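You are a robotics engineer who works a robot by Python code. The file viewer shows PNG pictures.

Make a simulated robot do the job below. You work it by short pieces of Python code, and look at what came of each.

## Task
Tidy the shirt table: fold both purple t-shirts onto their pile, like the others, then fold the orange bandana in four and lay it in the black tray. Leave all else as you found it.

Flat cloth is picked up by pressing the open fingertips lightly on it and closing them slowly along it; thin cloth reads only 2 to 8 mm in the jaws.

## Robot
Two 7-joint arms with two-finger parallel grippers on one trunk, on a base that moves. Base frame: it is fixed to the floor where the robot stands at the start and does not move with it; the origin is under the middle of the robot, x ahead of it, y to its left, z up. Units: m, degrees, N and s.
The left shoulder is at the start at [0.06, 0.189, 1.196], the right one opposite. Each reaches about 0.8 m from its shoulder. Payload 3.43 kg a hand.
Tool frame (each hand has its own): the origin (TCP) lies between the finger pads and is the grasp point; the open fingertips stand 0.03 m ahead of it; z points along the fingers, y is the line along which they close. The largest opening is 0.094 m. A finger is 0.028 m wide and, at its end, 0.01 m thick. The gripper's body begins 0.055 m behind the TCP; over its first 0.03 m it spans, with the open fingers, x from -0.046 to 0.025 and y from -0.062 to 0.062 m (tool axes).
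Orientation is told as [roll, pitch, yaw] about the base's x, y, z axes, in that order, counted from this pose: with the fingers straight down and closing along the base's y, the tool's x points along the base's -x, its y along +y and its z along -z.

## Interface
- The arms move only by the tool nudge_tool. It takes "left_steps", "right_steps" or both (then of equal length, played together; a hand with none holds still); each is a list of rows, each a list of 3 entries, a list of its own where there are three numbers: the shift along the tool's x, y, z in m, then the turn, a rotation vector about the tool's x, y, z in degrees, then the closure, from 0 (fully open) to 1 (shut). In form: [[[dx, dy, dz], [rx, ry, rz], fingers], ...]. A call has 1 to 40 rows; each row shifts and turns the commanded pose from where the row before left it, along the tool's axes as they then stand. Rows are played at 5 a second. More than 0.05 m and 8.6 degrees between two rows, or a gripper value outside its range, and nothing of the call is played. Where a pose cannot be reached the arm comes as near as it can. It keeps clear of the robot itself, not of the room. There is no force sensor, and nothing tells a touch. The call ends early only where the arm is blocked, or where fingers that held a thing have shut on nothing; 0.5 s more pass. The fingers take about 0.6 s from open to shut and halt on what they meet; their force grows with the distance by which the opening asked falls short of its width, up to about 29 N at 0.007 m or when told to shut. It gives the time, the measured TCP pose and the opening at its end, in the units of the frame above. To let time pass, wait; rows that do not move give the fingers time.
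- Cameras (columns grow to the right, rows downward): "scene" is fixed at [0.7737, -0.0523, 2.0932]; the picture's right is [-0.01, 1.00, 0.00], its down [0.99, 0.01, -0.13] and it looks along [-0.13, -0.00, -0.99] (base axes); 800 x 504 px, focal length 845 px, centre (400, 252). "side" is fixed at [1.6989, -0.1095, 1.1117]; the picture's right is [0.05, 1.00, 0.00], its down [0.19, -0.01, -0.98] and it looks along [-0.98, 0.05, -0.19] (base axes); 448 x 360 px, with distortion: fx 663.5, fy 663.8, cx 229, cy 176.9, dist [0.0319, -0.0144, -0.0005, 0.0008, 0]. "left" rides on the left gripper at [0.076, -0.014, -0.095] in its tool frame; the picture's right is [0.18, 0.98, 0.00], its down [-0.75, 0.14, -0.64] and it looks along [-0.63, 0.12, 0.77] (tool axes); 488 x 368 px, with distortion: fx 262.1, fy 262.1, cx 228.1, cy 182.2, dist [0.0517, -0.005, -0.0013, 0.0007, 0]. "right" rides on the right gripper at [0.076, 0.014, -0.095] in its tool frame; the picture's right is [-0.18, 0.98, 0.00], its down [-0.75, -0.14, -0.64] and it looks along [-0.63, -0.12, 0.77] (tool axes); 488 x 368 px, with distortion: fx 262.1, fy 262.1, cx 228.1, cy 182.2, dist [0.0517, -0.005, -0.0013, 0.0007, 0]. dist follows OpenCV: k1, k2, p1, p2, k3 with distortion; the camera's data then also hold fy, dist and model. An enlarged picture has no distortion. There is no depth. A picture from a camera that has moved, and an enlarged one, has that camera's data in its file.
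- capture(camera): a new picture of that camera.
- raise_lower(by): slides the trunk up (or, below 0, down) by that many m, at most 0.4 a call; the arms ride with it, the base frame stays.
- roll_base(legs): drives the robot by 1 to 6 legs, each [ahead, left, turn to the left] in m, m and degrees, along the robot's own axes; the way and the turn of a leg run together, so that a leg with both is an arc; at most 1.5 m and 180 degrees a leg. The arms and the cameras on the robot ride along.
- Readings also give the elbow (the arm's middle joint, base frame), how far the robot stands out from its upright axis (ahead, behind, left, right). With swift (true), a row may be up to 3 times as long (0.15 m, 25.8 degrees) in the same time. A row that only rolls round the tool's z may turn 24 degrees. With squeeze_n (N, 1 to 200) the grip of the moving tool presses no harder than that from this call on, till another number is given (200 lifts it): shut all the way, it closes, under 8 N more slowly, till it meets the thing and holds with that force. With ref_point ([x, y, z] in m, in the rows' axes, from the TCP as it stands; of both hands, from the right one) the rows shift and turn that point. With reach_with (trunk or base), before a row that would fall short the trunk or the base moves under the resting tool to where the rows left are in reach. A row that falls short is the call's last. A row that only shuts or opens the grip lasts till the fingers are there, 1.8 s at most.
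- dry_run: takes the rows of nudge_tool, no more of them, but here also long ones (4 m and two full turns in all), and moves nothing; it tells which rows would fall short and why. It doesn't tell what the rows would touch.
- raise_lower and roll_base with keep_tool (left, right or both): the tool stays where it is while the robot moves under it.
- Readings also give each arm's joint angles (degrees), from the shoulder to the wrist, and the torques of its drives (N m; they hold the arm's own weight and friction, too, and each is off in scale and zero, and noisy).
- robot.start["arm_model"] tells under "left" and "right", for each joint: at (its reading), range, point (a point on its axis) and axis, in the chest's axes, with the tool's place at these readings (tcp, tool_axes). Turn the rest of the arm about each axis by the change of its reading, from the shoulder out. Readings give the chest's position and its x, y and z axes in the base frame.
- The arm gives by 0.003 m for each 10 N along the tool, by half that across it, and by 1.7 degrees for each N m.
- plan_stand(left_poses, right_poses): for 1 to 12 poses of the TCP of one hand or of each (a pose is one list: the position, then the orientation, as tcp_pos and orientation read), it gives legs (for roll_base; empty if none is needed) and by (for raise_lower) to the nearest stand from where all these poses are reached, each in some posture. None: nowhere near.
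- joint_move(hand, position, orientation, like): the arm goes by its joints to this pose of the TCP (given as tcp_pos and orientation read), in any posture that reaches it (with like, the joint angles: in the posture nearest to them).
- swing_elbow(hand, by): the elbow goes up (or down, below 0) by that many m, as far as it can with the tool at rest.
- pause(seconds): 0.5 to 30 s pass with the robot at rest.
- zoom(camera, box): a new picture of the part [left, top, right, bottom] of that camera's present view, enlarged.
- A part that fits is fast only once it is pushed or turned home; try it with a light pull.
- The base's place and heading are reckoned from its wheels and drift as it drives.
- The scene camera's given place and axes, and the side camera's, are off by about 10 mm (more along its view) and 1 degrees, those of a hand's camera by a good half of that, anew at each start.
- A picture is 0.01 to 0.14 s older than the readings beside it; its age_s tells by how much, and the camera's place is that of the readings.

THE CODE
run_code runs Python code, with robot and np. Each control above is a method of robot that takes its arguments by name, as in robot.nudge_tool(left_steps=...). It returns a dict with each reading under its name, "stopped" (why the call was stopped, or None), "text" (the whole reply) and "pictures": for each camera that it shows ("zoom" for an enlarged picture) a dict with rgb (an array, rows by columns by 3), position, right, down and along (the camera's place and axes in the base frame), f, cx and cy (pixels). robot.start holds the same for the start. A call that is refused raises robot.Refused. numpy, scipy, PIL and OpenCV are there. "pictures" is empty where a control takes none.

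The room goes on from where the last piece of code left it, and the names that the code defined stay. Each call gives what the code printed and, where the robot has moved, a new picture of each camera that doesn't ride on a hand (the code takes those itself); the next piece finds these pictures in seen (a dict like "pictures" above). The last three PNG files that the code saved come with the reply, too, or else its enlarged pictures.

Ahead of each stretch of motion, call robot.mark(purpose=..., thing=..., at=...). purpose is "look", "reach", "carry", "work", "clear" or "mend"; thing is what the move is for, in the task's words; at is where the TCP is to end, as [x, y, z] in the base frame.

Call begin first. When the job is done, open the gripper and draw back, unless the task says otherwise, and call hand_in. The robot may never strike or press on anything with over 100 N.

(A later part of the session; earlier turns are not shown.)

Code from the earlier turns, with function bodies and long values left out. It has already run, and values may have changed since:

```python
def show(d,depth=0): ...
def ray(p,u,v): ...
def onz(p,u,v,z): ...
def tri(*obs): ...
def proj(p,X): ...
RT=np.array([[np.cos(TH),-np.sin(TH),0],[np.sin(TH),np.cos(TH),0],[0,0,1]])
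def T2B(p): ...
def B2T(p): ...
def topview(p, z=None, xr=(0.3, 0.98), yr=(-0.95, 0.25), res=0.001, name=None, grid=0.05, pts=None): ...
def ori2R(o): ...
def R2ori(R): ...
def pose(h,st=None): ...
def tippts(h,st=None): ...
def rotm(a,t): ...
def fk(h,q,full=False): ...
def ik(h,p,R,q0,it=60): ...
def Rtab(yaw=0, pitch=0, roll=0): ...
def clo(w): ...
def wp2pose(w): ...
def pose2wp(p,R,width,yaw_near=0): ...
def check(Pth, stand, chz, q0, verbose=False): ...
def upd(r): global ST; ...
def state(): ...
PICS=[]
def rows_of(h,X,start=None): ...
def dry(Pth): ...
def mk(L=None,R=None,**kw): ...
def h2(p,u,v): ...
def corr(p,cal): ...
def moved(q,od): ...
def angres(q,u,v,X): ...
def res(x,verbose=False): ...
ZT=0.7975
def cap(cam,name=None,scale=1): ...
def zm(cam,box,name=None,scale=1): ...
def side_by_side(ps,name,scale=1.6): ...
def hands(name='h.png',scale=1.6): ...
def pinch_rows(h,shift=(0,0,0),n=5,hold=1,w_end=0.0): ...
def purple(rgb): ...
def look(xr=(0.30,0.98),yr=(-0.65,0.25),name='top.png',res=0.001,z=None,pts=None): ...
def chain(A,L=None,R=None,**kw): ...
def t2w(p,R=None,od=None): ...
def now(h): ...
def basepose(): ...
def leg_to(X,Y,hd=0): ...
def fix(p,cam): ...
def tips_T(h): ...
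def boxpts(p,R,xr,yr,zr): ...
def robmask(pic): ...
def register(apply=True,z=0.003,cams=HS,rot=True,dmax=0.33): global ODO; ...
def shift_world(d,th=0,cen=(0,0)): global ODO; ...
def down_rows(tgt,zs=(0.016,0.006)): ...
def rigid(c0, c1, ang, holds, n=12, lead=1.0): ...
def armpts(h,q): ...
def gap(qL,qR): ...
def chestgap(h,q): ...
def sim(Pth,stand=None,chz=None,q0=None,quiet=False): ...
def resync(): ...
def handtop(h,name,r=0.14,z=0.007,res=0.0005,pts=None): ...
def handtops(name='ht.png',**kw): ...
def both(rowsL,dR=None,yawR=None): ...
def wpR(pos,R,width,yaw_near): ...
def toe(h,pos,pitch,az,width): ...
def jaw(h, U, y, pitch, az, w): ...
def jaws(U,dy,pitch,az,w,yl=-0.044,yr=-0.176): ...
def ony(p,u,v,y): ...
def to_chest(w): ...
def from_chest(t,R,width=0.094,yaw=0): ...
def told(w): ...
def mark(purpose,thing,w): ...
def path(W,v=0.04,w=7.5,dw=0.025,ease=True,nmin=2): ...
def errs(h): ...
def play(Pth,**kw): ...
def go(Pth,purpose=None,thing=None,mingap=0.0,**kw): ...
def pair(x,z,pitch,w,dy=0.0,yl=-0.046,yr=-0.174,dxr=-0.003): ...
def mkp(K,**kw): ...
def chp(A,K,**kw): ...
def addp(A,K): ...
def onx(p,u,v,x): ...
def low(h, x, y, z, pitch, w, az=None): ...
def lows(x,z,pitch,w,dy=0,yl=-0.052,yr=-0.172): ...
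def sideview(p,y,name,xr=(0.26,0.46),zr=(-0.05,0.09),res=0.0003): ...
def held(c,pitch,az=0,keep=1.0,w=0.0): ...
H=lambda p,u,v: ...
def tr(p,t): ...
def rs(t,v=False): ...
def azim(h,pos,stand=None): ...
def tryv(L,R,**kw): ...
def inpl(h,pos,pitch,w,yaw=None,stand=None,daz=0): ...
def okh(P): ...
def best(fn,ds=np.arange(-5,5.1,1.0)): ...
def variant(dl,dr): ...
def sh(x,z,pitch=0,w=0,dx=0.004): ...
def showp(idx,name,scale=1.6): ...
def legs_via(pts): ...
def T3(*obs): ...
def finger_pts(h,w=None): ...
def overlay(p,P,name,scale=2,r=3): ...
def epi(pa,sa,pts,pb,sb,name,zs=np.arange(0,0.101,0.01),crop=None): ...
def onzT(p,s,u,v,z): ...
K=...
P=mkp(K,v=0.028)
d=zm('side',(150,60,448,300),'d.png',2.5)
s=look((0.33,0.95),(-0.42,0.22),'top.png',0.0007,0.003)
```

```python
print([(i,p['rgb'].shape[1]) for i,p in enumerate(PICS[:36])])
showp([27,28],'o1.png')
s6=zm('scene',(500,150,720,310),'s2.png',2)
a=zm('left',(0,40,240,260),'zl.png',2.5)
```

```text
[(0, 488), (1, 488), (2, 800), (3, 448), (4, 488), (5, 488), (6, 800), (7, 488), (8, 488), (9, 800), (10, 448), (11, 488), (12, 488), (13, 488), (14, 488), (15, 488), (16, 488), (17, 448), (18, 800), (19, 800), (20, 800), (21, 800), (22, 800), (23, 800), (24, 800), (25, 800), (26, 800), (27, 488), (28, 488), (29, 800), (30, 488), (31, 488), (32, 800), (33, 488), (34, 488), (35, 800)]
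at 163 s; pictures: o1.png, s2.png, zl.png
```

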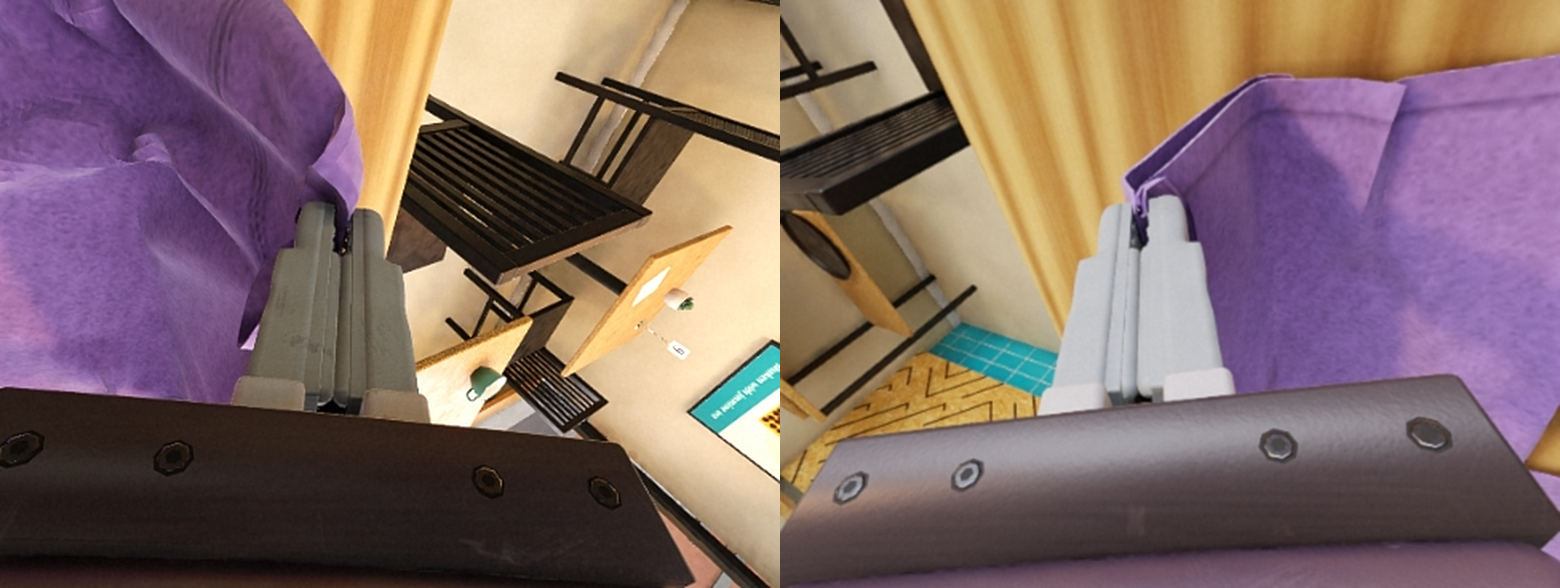

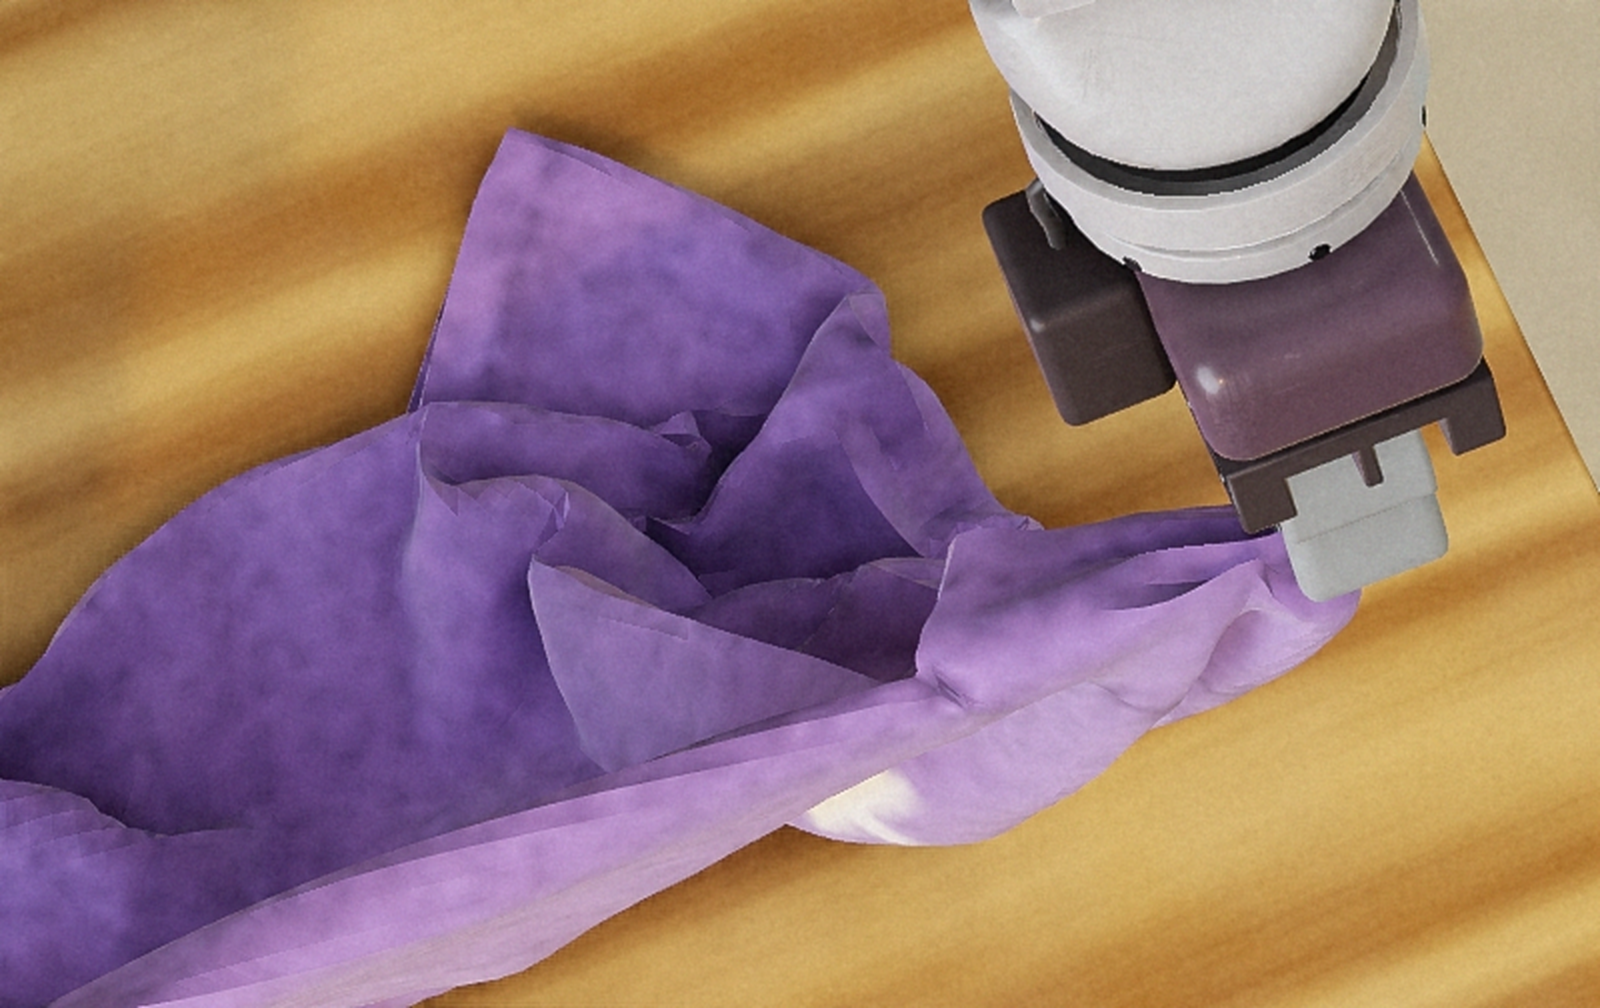

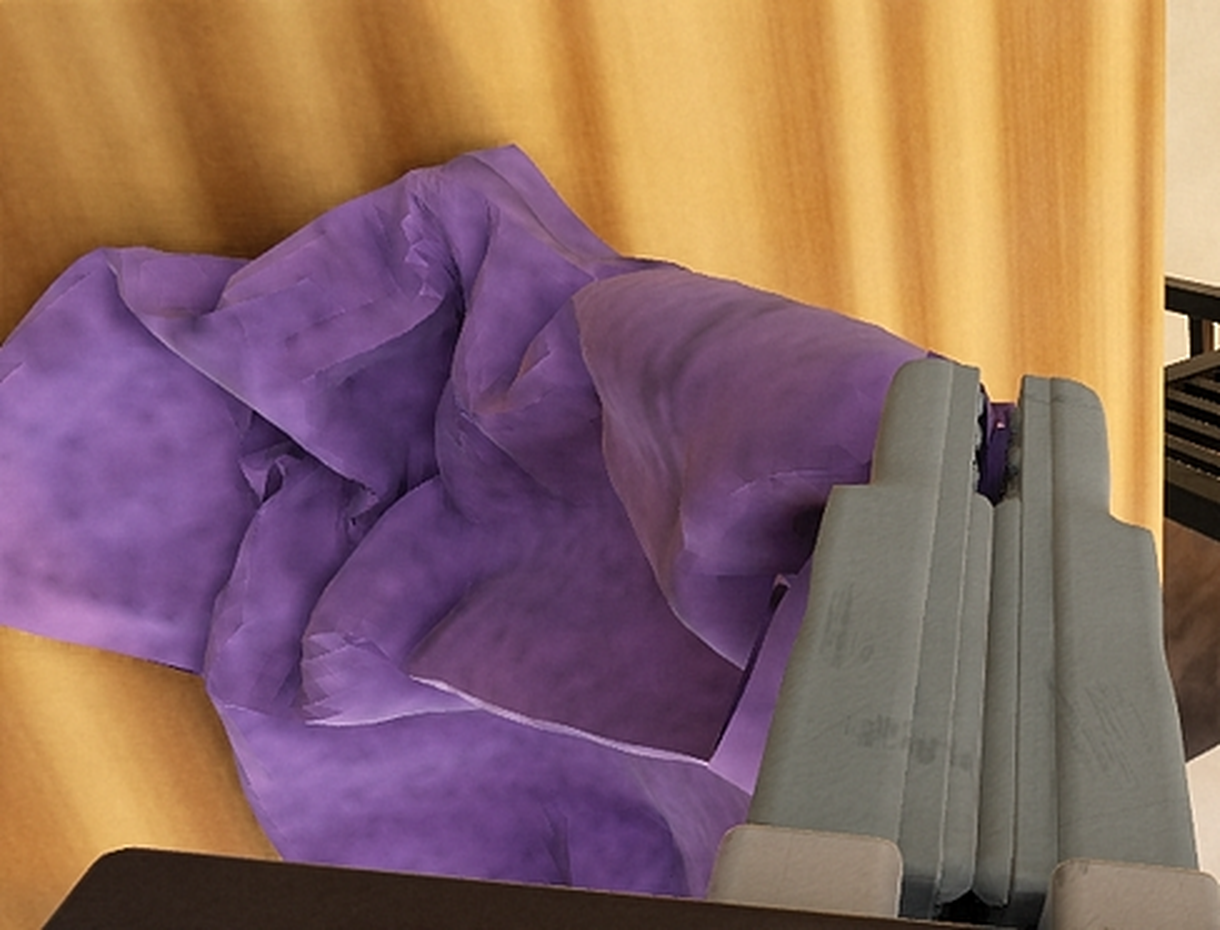

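```python
showp([17],'o1.png',2.5); showp([18,29],'o2.png',1.0); 
topview(PICS[32],z=ZT,xr=(0.33,0.95),yr=(-0.42,0.22),res=0.0007,name='top.png');
```

```text
at 163 s; pictures: o1.png, o2.png, top.png
```

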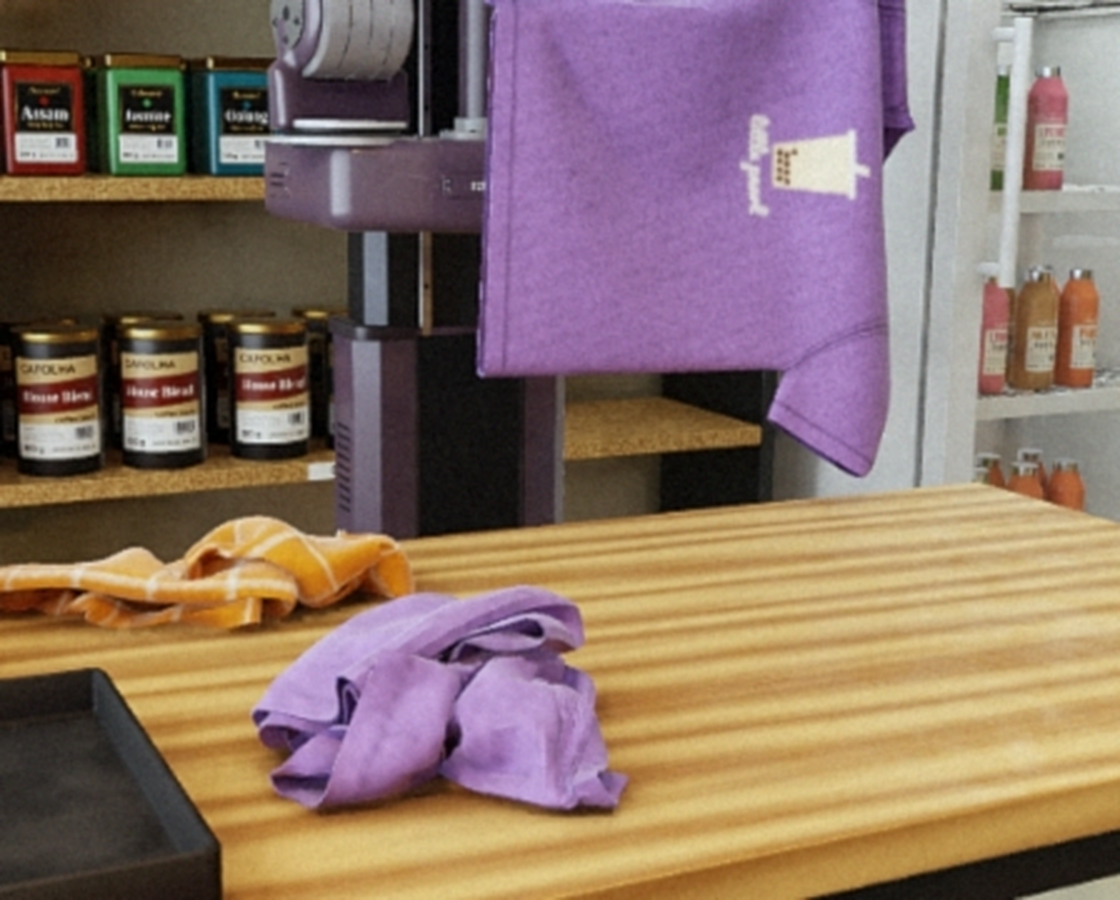

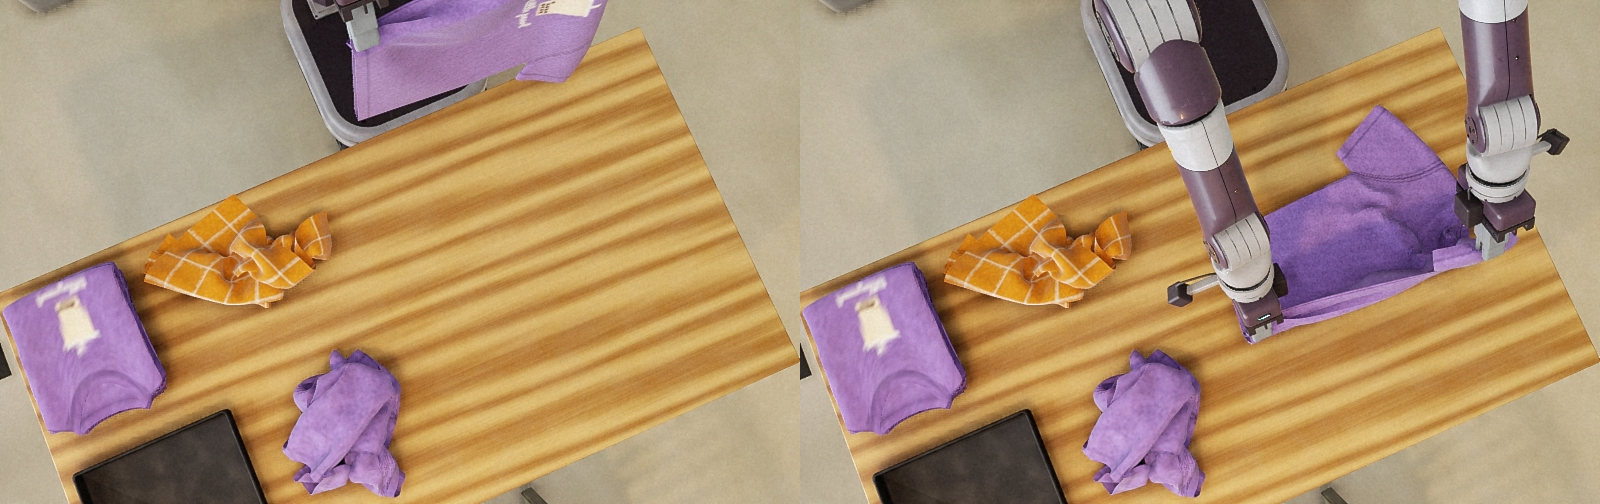

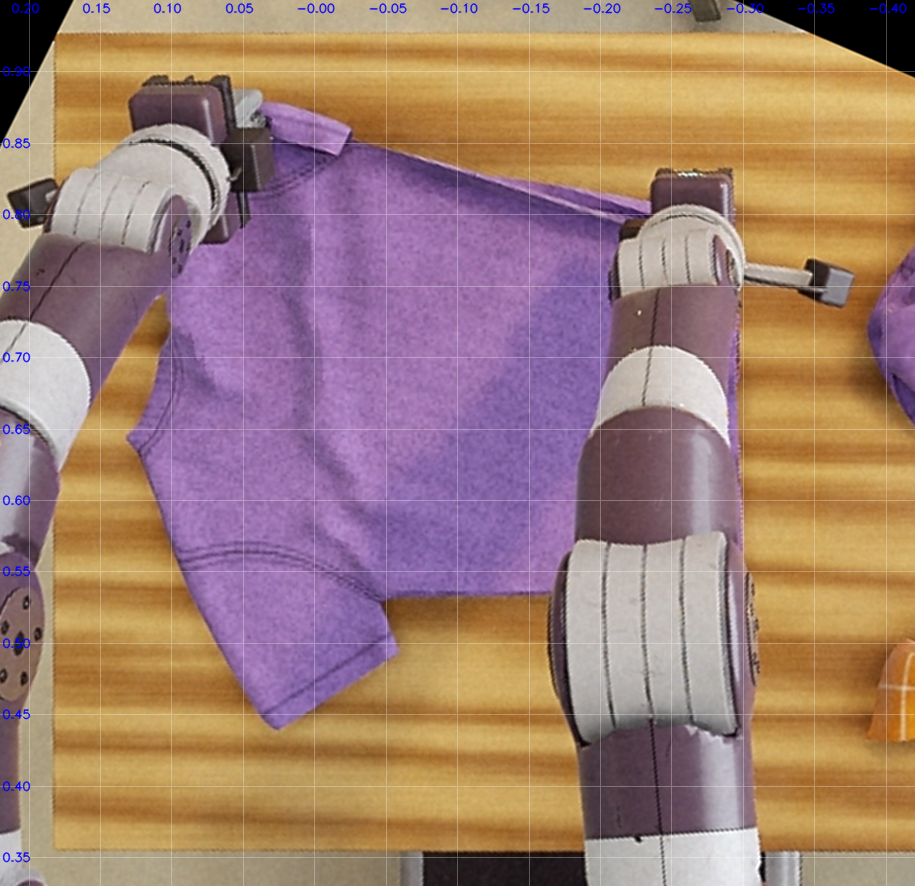

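```python
K=[([0.63,0.035,0.36,-93,32,16,0],[0.62,-0.28,0.28,90,26,0,0]),
   ([0.52,0.035,0.465,-90,31,17,0],[0.52,-0.282,0.395,90,24,0,0]),
   ([0.41,0.033,0.485,-90,30,17,0],[0.41,-0.285,0.418,90,23,0,0])]
P=mkp(K,v=0.04)
go(P,'mend','purple t-shirt: lift it again to hang out')
r=upd(robot.roll_base(legs=[leg_to(-0.095,-0.205,0)]))
resync(); state()
d=zm('side',(170,0,400,200),'d.png',2.5)
ps=hands('h.png')
```

```text
SIM n 12 ik {'left': 0.0003, 'right': 0.0} arm gap [0.186 0.184 0.183 0.181 0.18  0.179 0.178 0.178 0.178 0.178 0.178 0.178] chest gap {'left': 0.014, 'right': 0.045}
DRY: every row is in reach
left cmd [  0.41    0.033   0.485 -90.     30.     17.      0.   ] err mm [ 0.5 -1.1  0.5] deg 0.1 w 0.0036 q [  3 -15   7 114 -19  44 -87] tau [-1.19, -5.84, -9.96, -8.36]
right cmd [ 0.41  -0.285  0.418 90.    23.    -0.     0.   ] err mm [ 0.1 -1.5 -0.4] deg 0.1 w 0.0036 q [-26  -9  19 104 -14  46 -55] tau [-0.51, -8.55, -11.66, -4.77]
t 167.8 base [-0.1   -0.202 -0.43 ] chest z 1.2037
left [  0.3214   0.0552   0.4856 -90.2544  30.167   16.8723   0.0036] q [3.2, -14.9, 6.7, 114.2, -19.1, 43.6, -87.4] tau [-1.33, -6.31, -9.58, -8.03, -0.51, -0.67, -0.01]
right [ 0.3193 -0.2627  0.4178 89.7498 23.1998 -0.0986  0.0036] q [-26.5, -9.3, 19.1, 104.5, -14.2, 45.6, -55.3] tau [-0.78, -8.53, -11.73, -4.78, -0.19, -0.12, -0.17]
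at 169 s; pictures: scene, side, d.png, h.png
```

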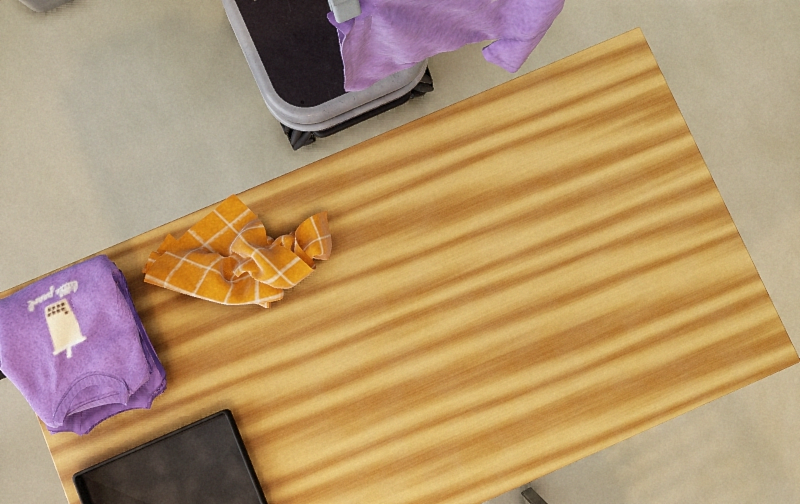

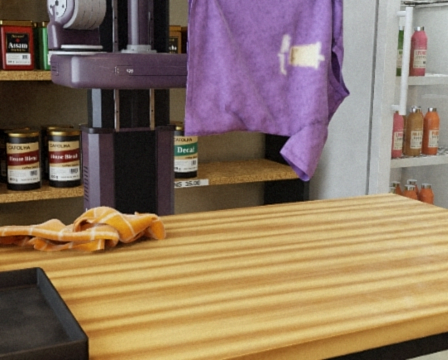

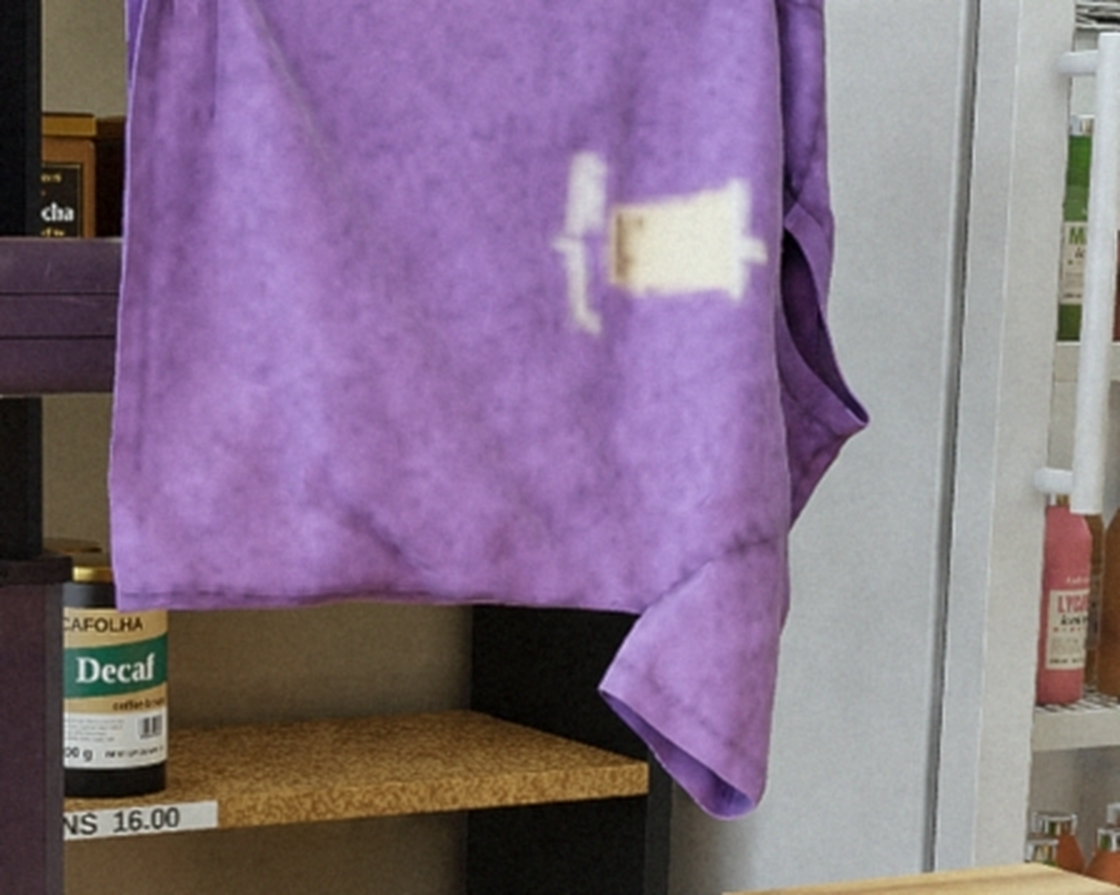

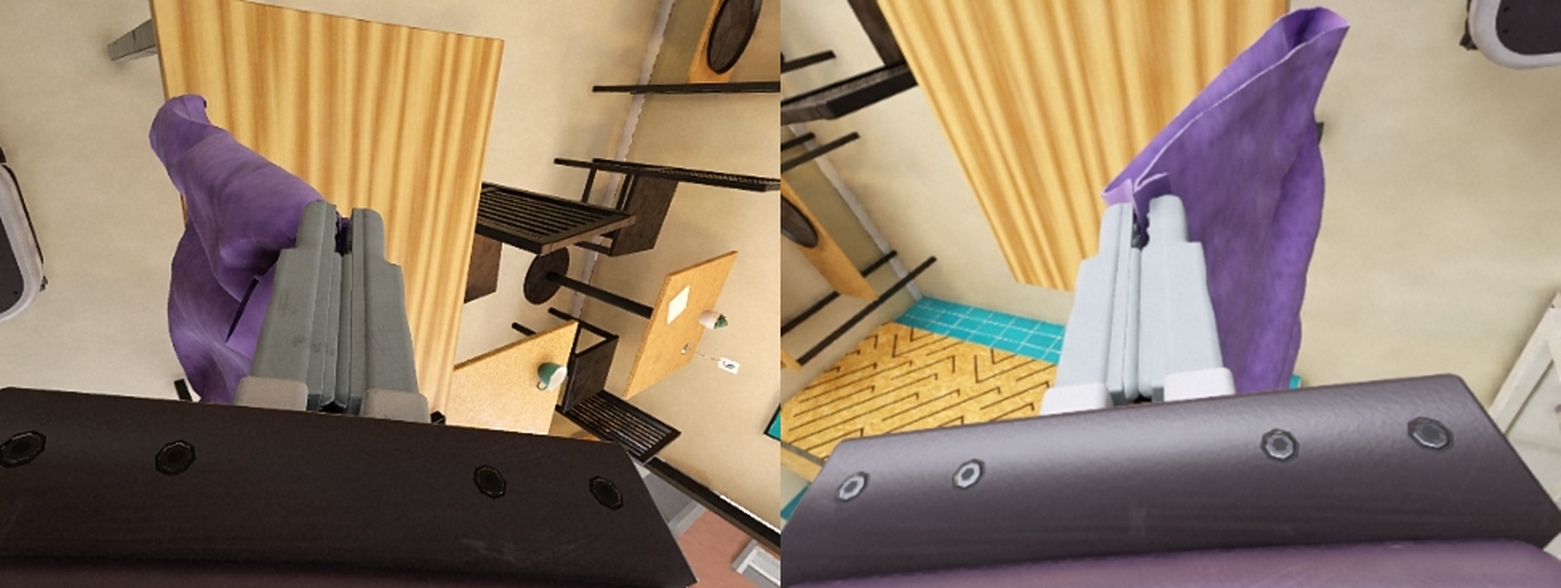

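```python
def onxT(p,s,u,v,x):
    o,dd=ray(p,u/s,v/s); o=B2T(o); dd=RT.T@dd; X=o+dd*(x-o[0])/dd[0]; X[2]-=ZT; return np.round(X,3)
for nm,u,v in [('hem corner',118,608),('armpit',640,615),('underarm',600,690),('tip',735,818),('lettering',555,247),('straw',765,250),('hem mid',120,250)]: print(nm,onxT(d,2.5,u,v,0.32))
K=[([0.283,0.04,0.43,-90,24,16,0],[0.283,-0.278,0.363,90,18,0,0]),
   ([0.30,0.03,0.25,-91,13,15,0],[0.30,-0.288,0.183,90,8,0,0]),
   ([0.345,0.03,0.115,-95,6,12,0],[0.34,-0.288,0.048,90,3,0,0]),
   ([0.45,0.03,0.075,-104,8,5,0],[0.40,-0.288,0.028,90,3,0,0]),
   ([0.545,0.03,0.06,-110,16,0,0],[0.48,-0.288,0.026,90,7,0,0])]
P=mkp(K,v=0.035)
o,g,cg=sim(P); print(np.round(o['left'][1][::2]).astype(int)); dry(P);
```

```text
hem corner [ 0.32  -0.293  0.146]
armpit [ 0.32  -0.03   0.129]
underarm [ 0.32  -0.051  0.095]
tip [0.32  0.027 0.027]
lettering [ 0.32  -0.08   0.298]
straw [0.32  0.033 0.297]
hem mid [ 0.32  -0.291  0.297]
SIM n 19 ik {'left': 0.0003, 'right': 0.0001} arm gap (0.178, 5) chest gap {'left': 0.013, 'right': 0.041}
[[   2  -15    8  116  -20   44  -84]
 [  -2  -15    9  124  -24   41  -76]
 [  -3   -8   15  125  -30   33  -67]
 [  -3    0   23  122  -38   26  -56]
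 [  -2    9   29  115  -45   21  -49]
 [  -1   21   33  106  -47   18  -48]
 [   0   39   24   97  -37   18  -62]
 [   3   53   12   87  -17   21  -89]
 [   4   65    6   73   -4   25 -108]
 [   5   73    2   62    3   27 -117]]
DRY: every row is in reach
at 172 s; pictures: scene, side
```

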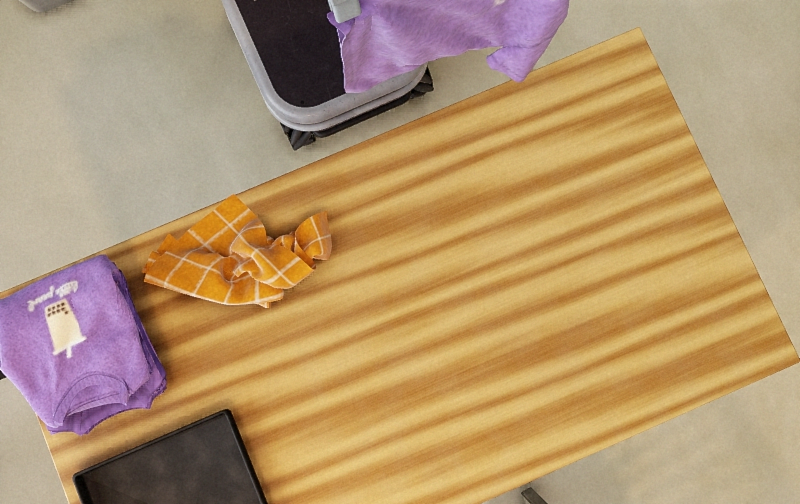

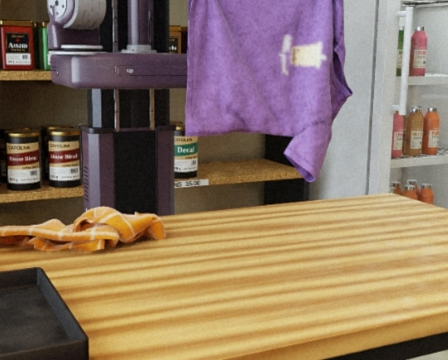

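```python
K=[([0.283,0.04,0.43,-90,24,16,0],[0.283,-0.278,0.363,90,18,0,0]),
   ([0.30,0.03,0.25,-92,11,13,0],[0.30,-0.288,0.183,90,8,0,0]),
   ([0.345,0.03,0.115,-97,3,9,0],[0.34,-0.288,0.048,90,3,0,0]),
   ([0.45,0.03,0.075,-105,7,4,0],[0.40,-0.288,0.028,90,3,0,0]),
   ([0.545,0.03,0.06,-110,16,0,0],[0.48,-0.288,0.026,90,7,0,0])]
P=mkp(K,v=0.035)
go(P,'work','purple t-shirt: draw it flat over the table edge')
s=look((0.25,0.70),(-0.42,0.22),'top.png',0.0007,0.003)
ps=hands('h.png')
```

```text
SIM n 19 ik {'left': 0.0001, 'right': 0.0001} arm gap (0.178, 0) chest gap {'left': 0.013, 'right': 0.041}
DRY: every row is in reach
left cmd [   0.545    0.03     0.06  -110.      16.      -0.       0.   ] err mm [-0.8 -0.5 -0.3] deg 0.1 w 0.0036 q [   5   71    2   66    3   25 -118] tau [-0.84, -25.95, -14.66, -6.65]
right cmd [ 0.48  -0.288  0.026 90.     7.    -0.     0.   ] err mm [-0.4  0.3  1. ] deg 0.1 w 0.0036 q [-12  67  13  63  -3  30 -76] tau [-0.55, -22.93, -14.29, -3.49]
at 177 s; pictures: scene, side, top.png, h.png
```

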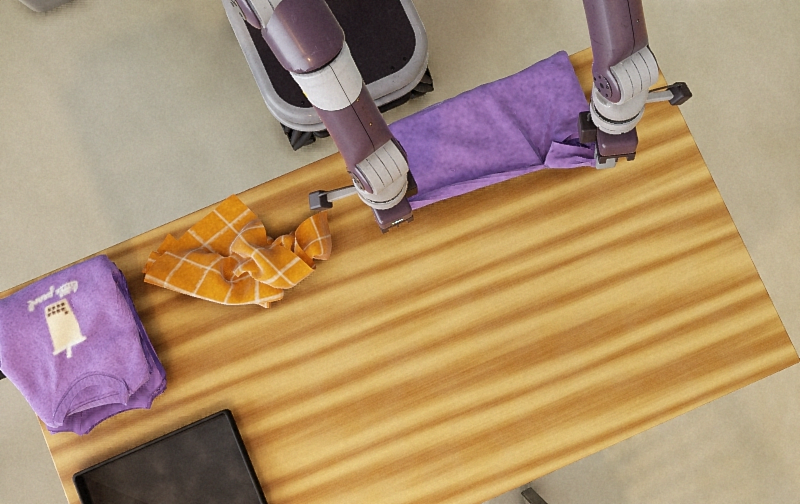

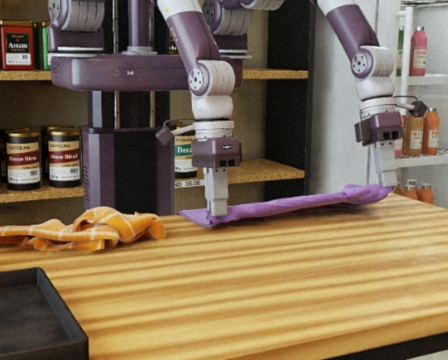

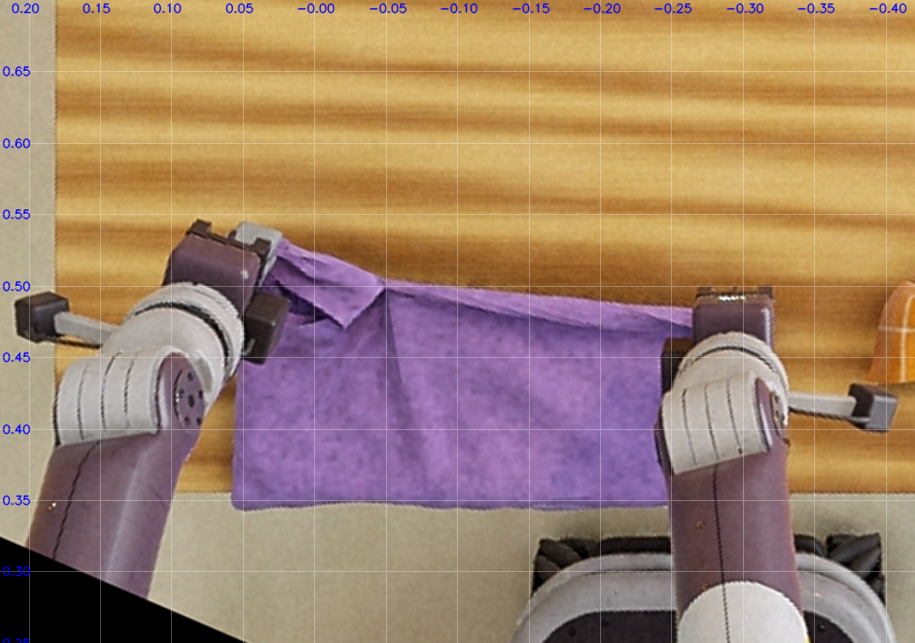

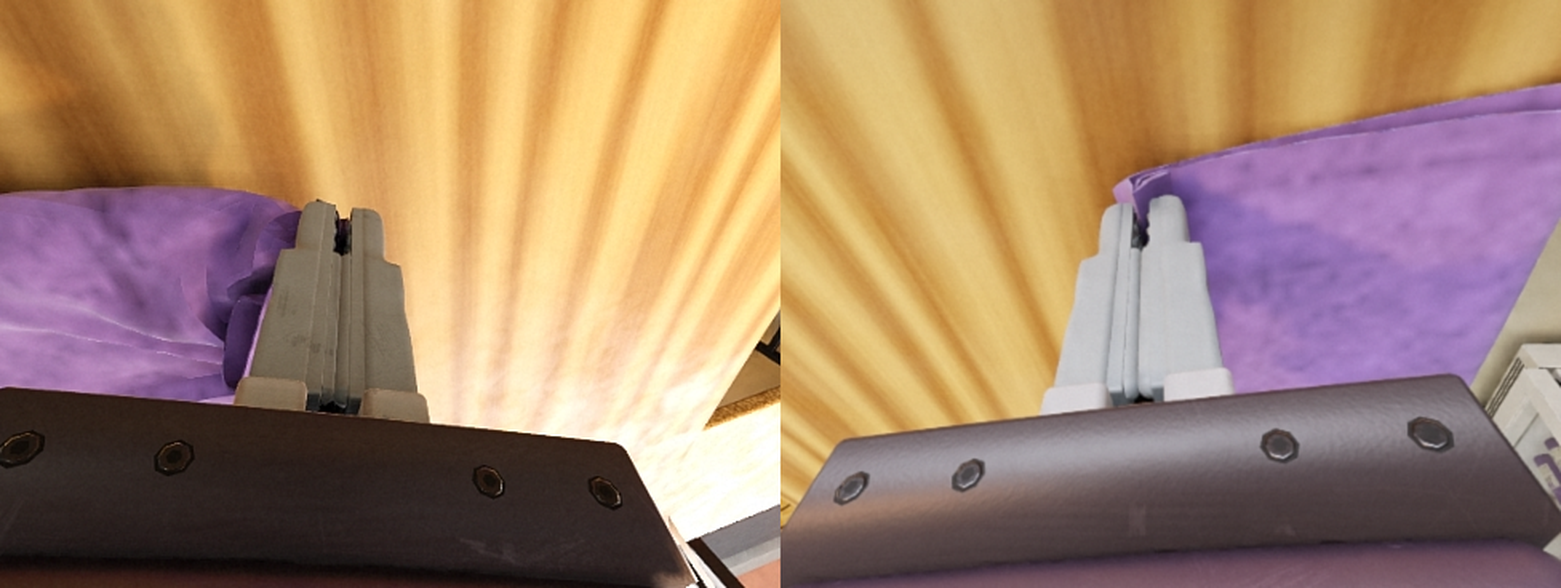

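```python
s6=zm('scene',(500,30,680,190),'s2.png',1.8)
a=zm('left',(0,70,240,270),'zl.png',2.5)
d=zm('side',(290,150,420,230),'d.png',2.5)
```

```text
at 178 s; pictures: s2.png, zl.png, d.png
```

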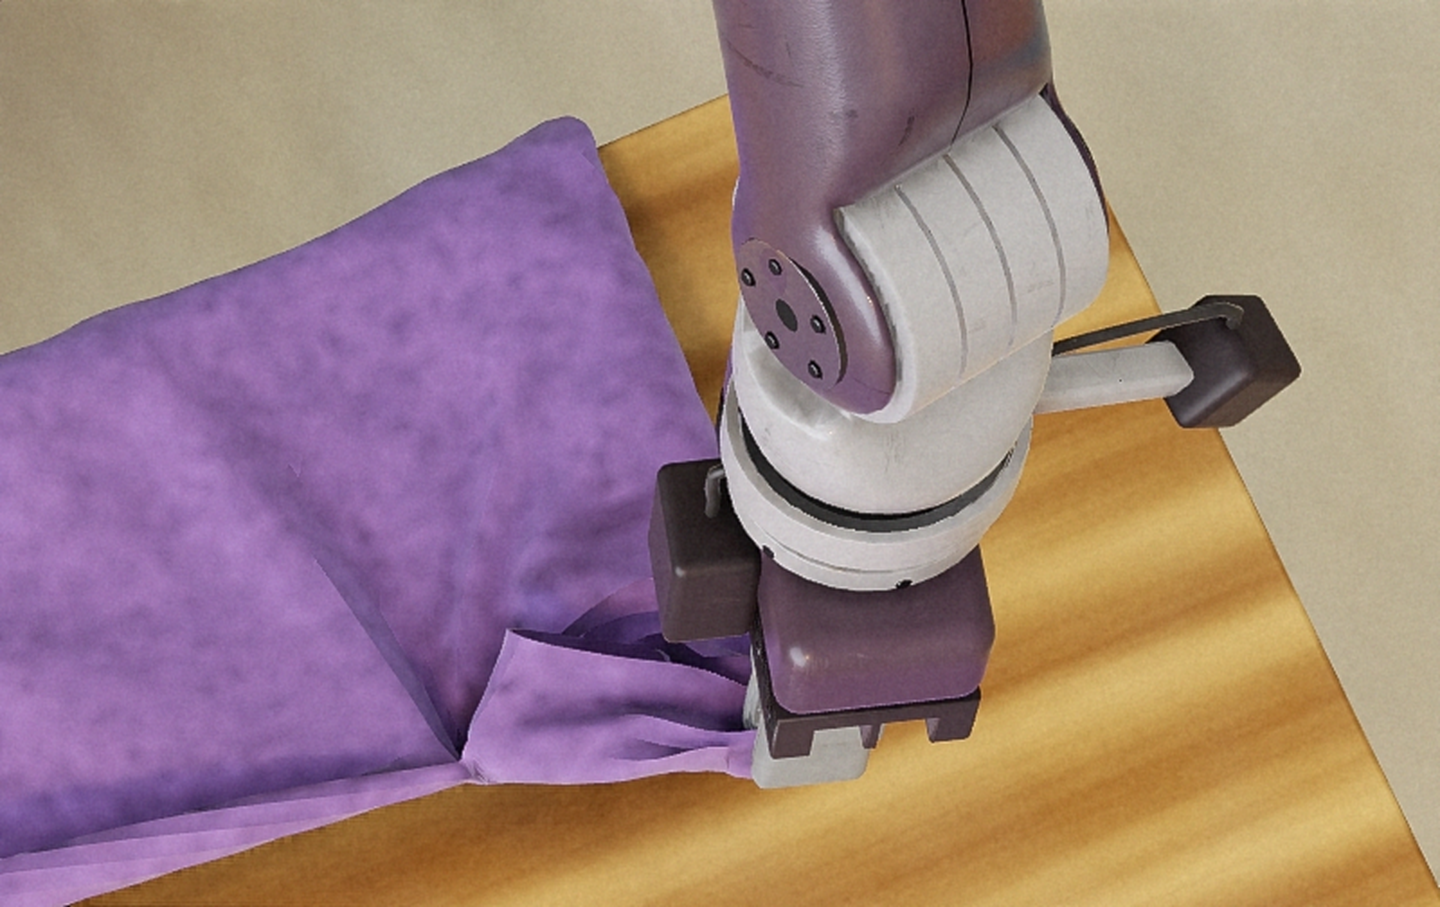

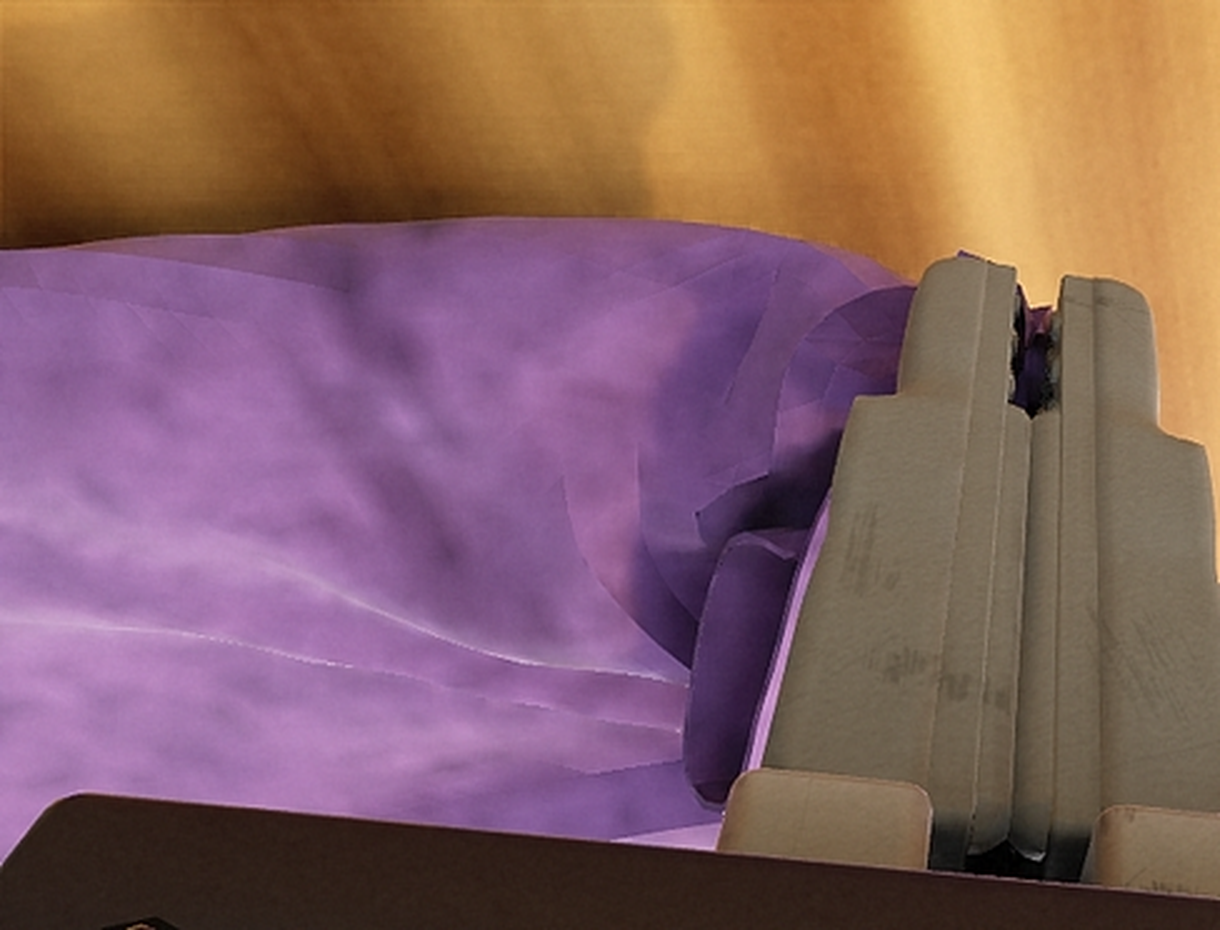

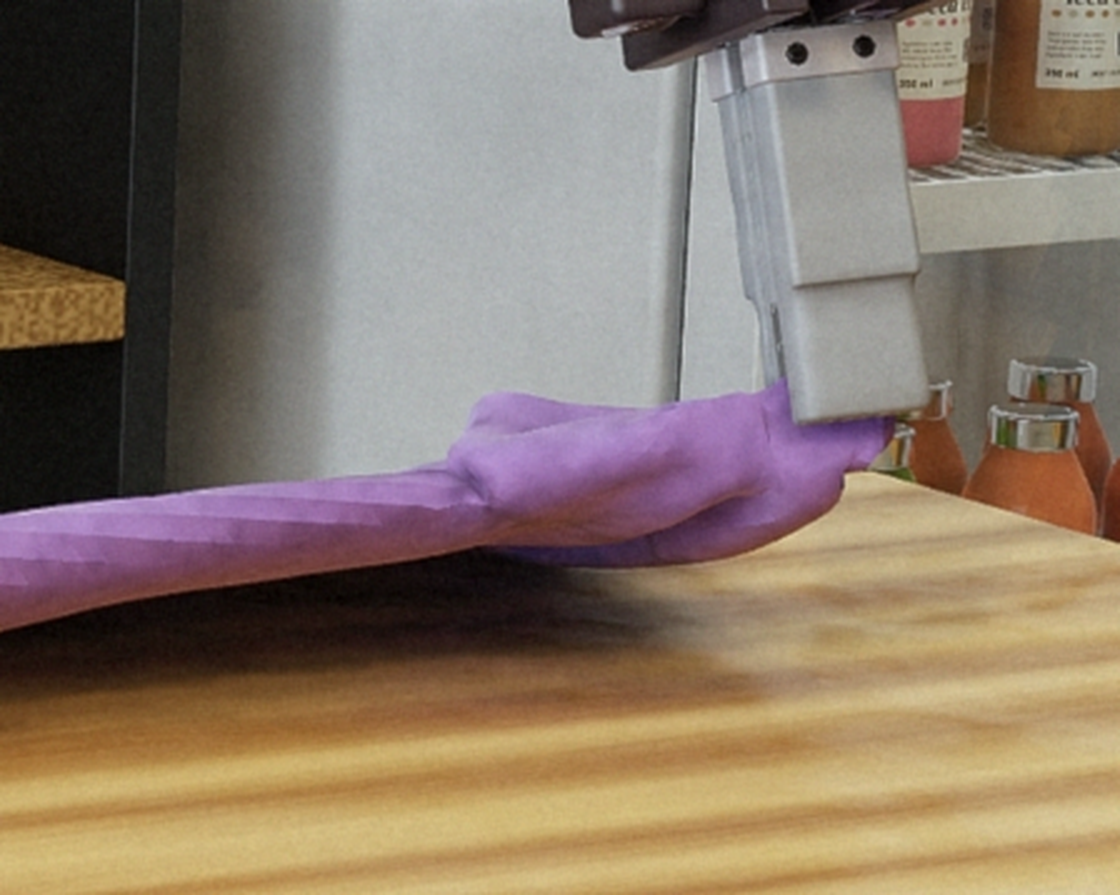

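```python
K=[([0.45,0.03,0.13,-95,8,8,0],[0.41,-0.29,0.085,90,4,0,0]),
   ([0.33,0.033,0.24,-84,9,15,0],[0.32,-0.291,0.205,90,6,0,0]),
   ([0.30,0.035,0.32,-80,14,18,0],[0.30,-0.292,0.29,90,12,0,0])]
P=mkp(K,v=0.035)
go(P,'mend','purple t-shirt: free the tucked collar')
import time; time.sleep(2.5)
d=zm('side',(170,0,420,220),'d.png',2.5)
a=cap('left','l.png',2)
s6=zm('scene',(420,0,680,150),'s2.png',1.5)
```

```text
SIM n 12 ik {'left': 0.0, 'right': 0.0001} arm gap [0.207 0.202 0.197 0.195 0.192 0.189 0.187 0.184 0.178 0.175 0.172 0.171] chest gap {'left': 0.087, 'right': 0.098}
DRY: every row is in reach
left cmd [  0.3     0.035   0.32  -80.     14.     18.      0.   ] err mm [-1.2 -0.6 -0.3] deg 0.1 w 0.0036 q [ -4   1  10 125 -34  35 -51] tau [-1.25, -9.51, -10.32, -6.5]
right cmd [ 0.3   -0.292  0.29  90.    12.    -0.     0.   ] err mm [-0.9 -0.7  0.1] deg 0.1 w 0.0036 q [-20   3  18 116  -7  31 -65] tau [-1.04, -10.67, -11.71, -3.89]
at 183 s; pictures: scene, side, d.png, l.png, s2.png
```

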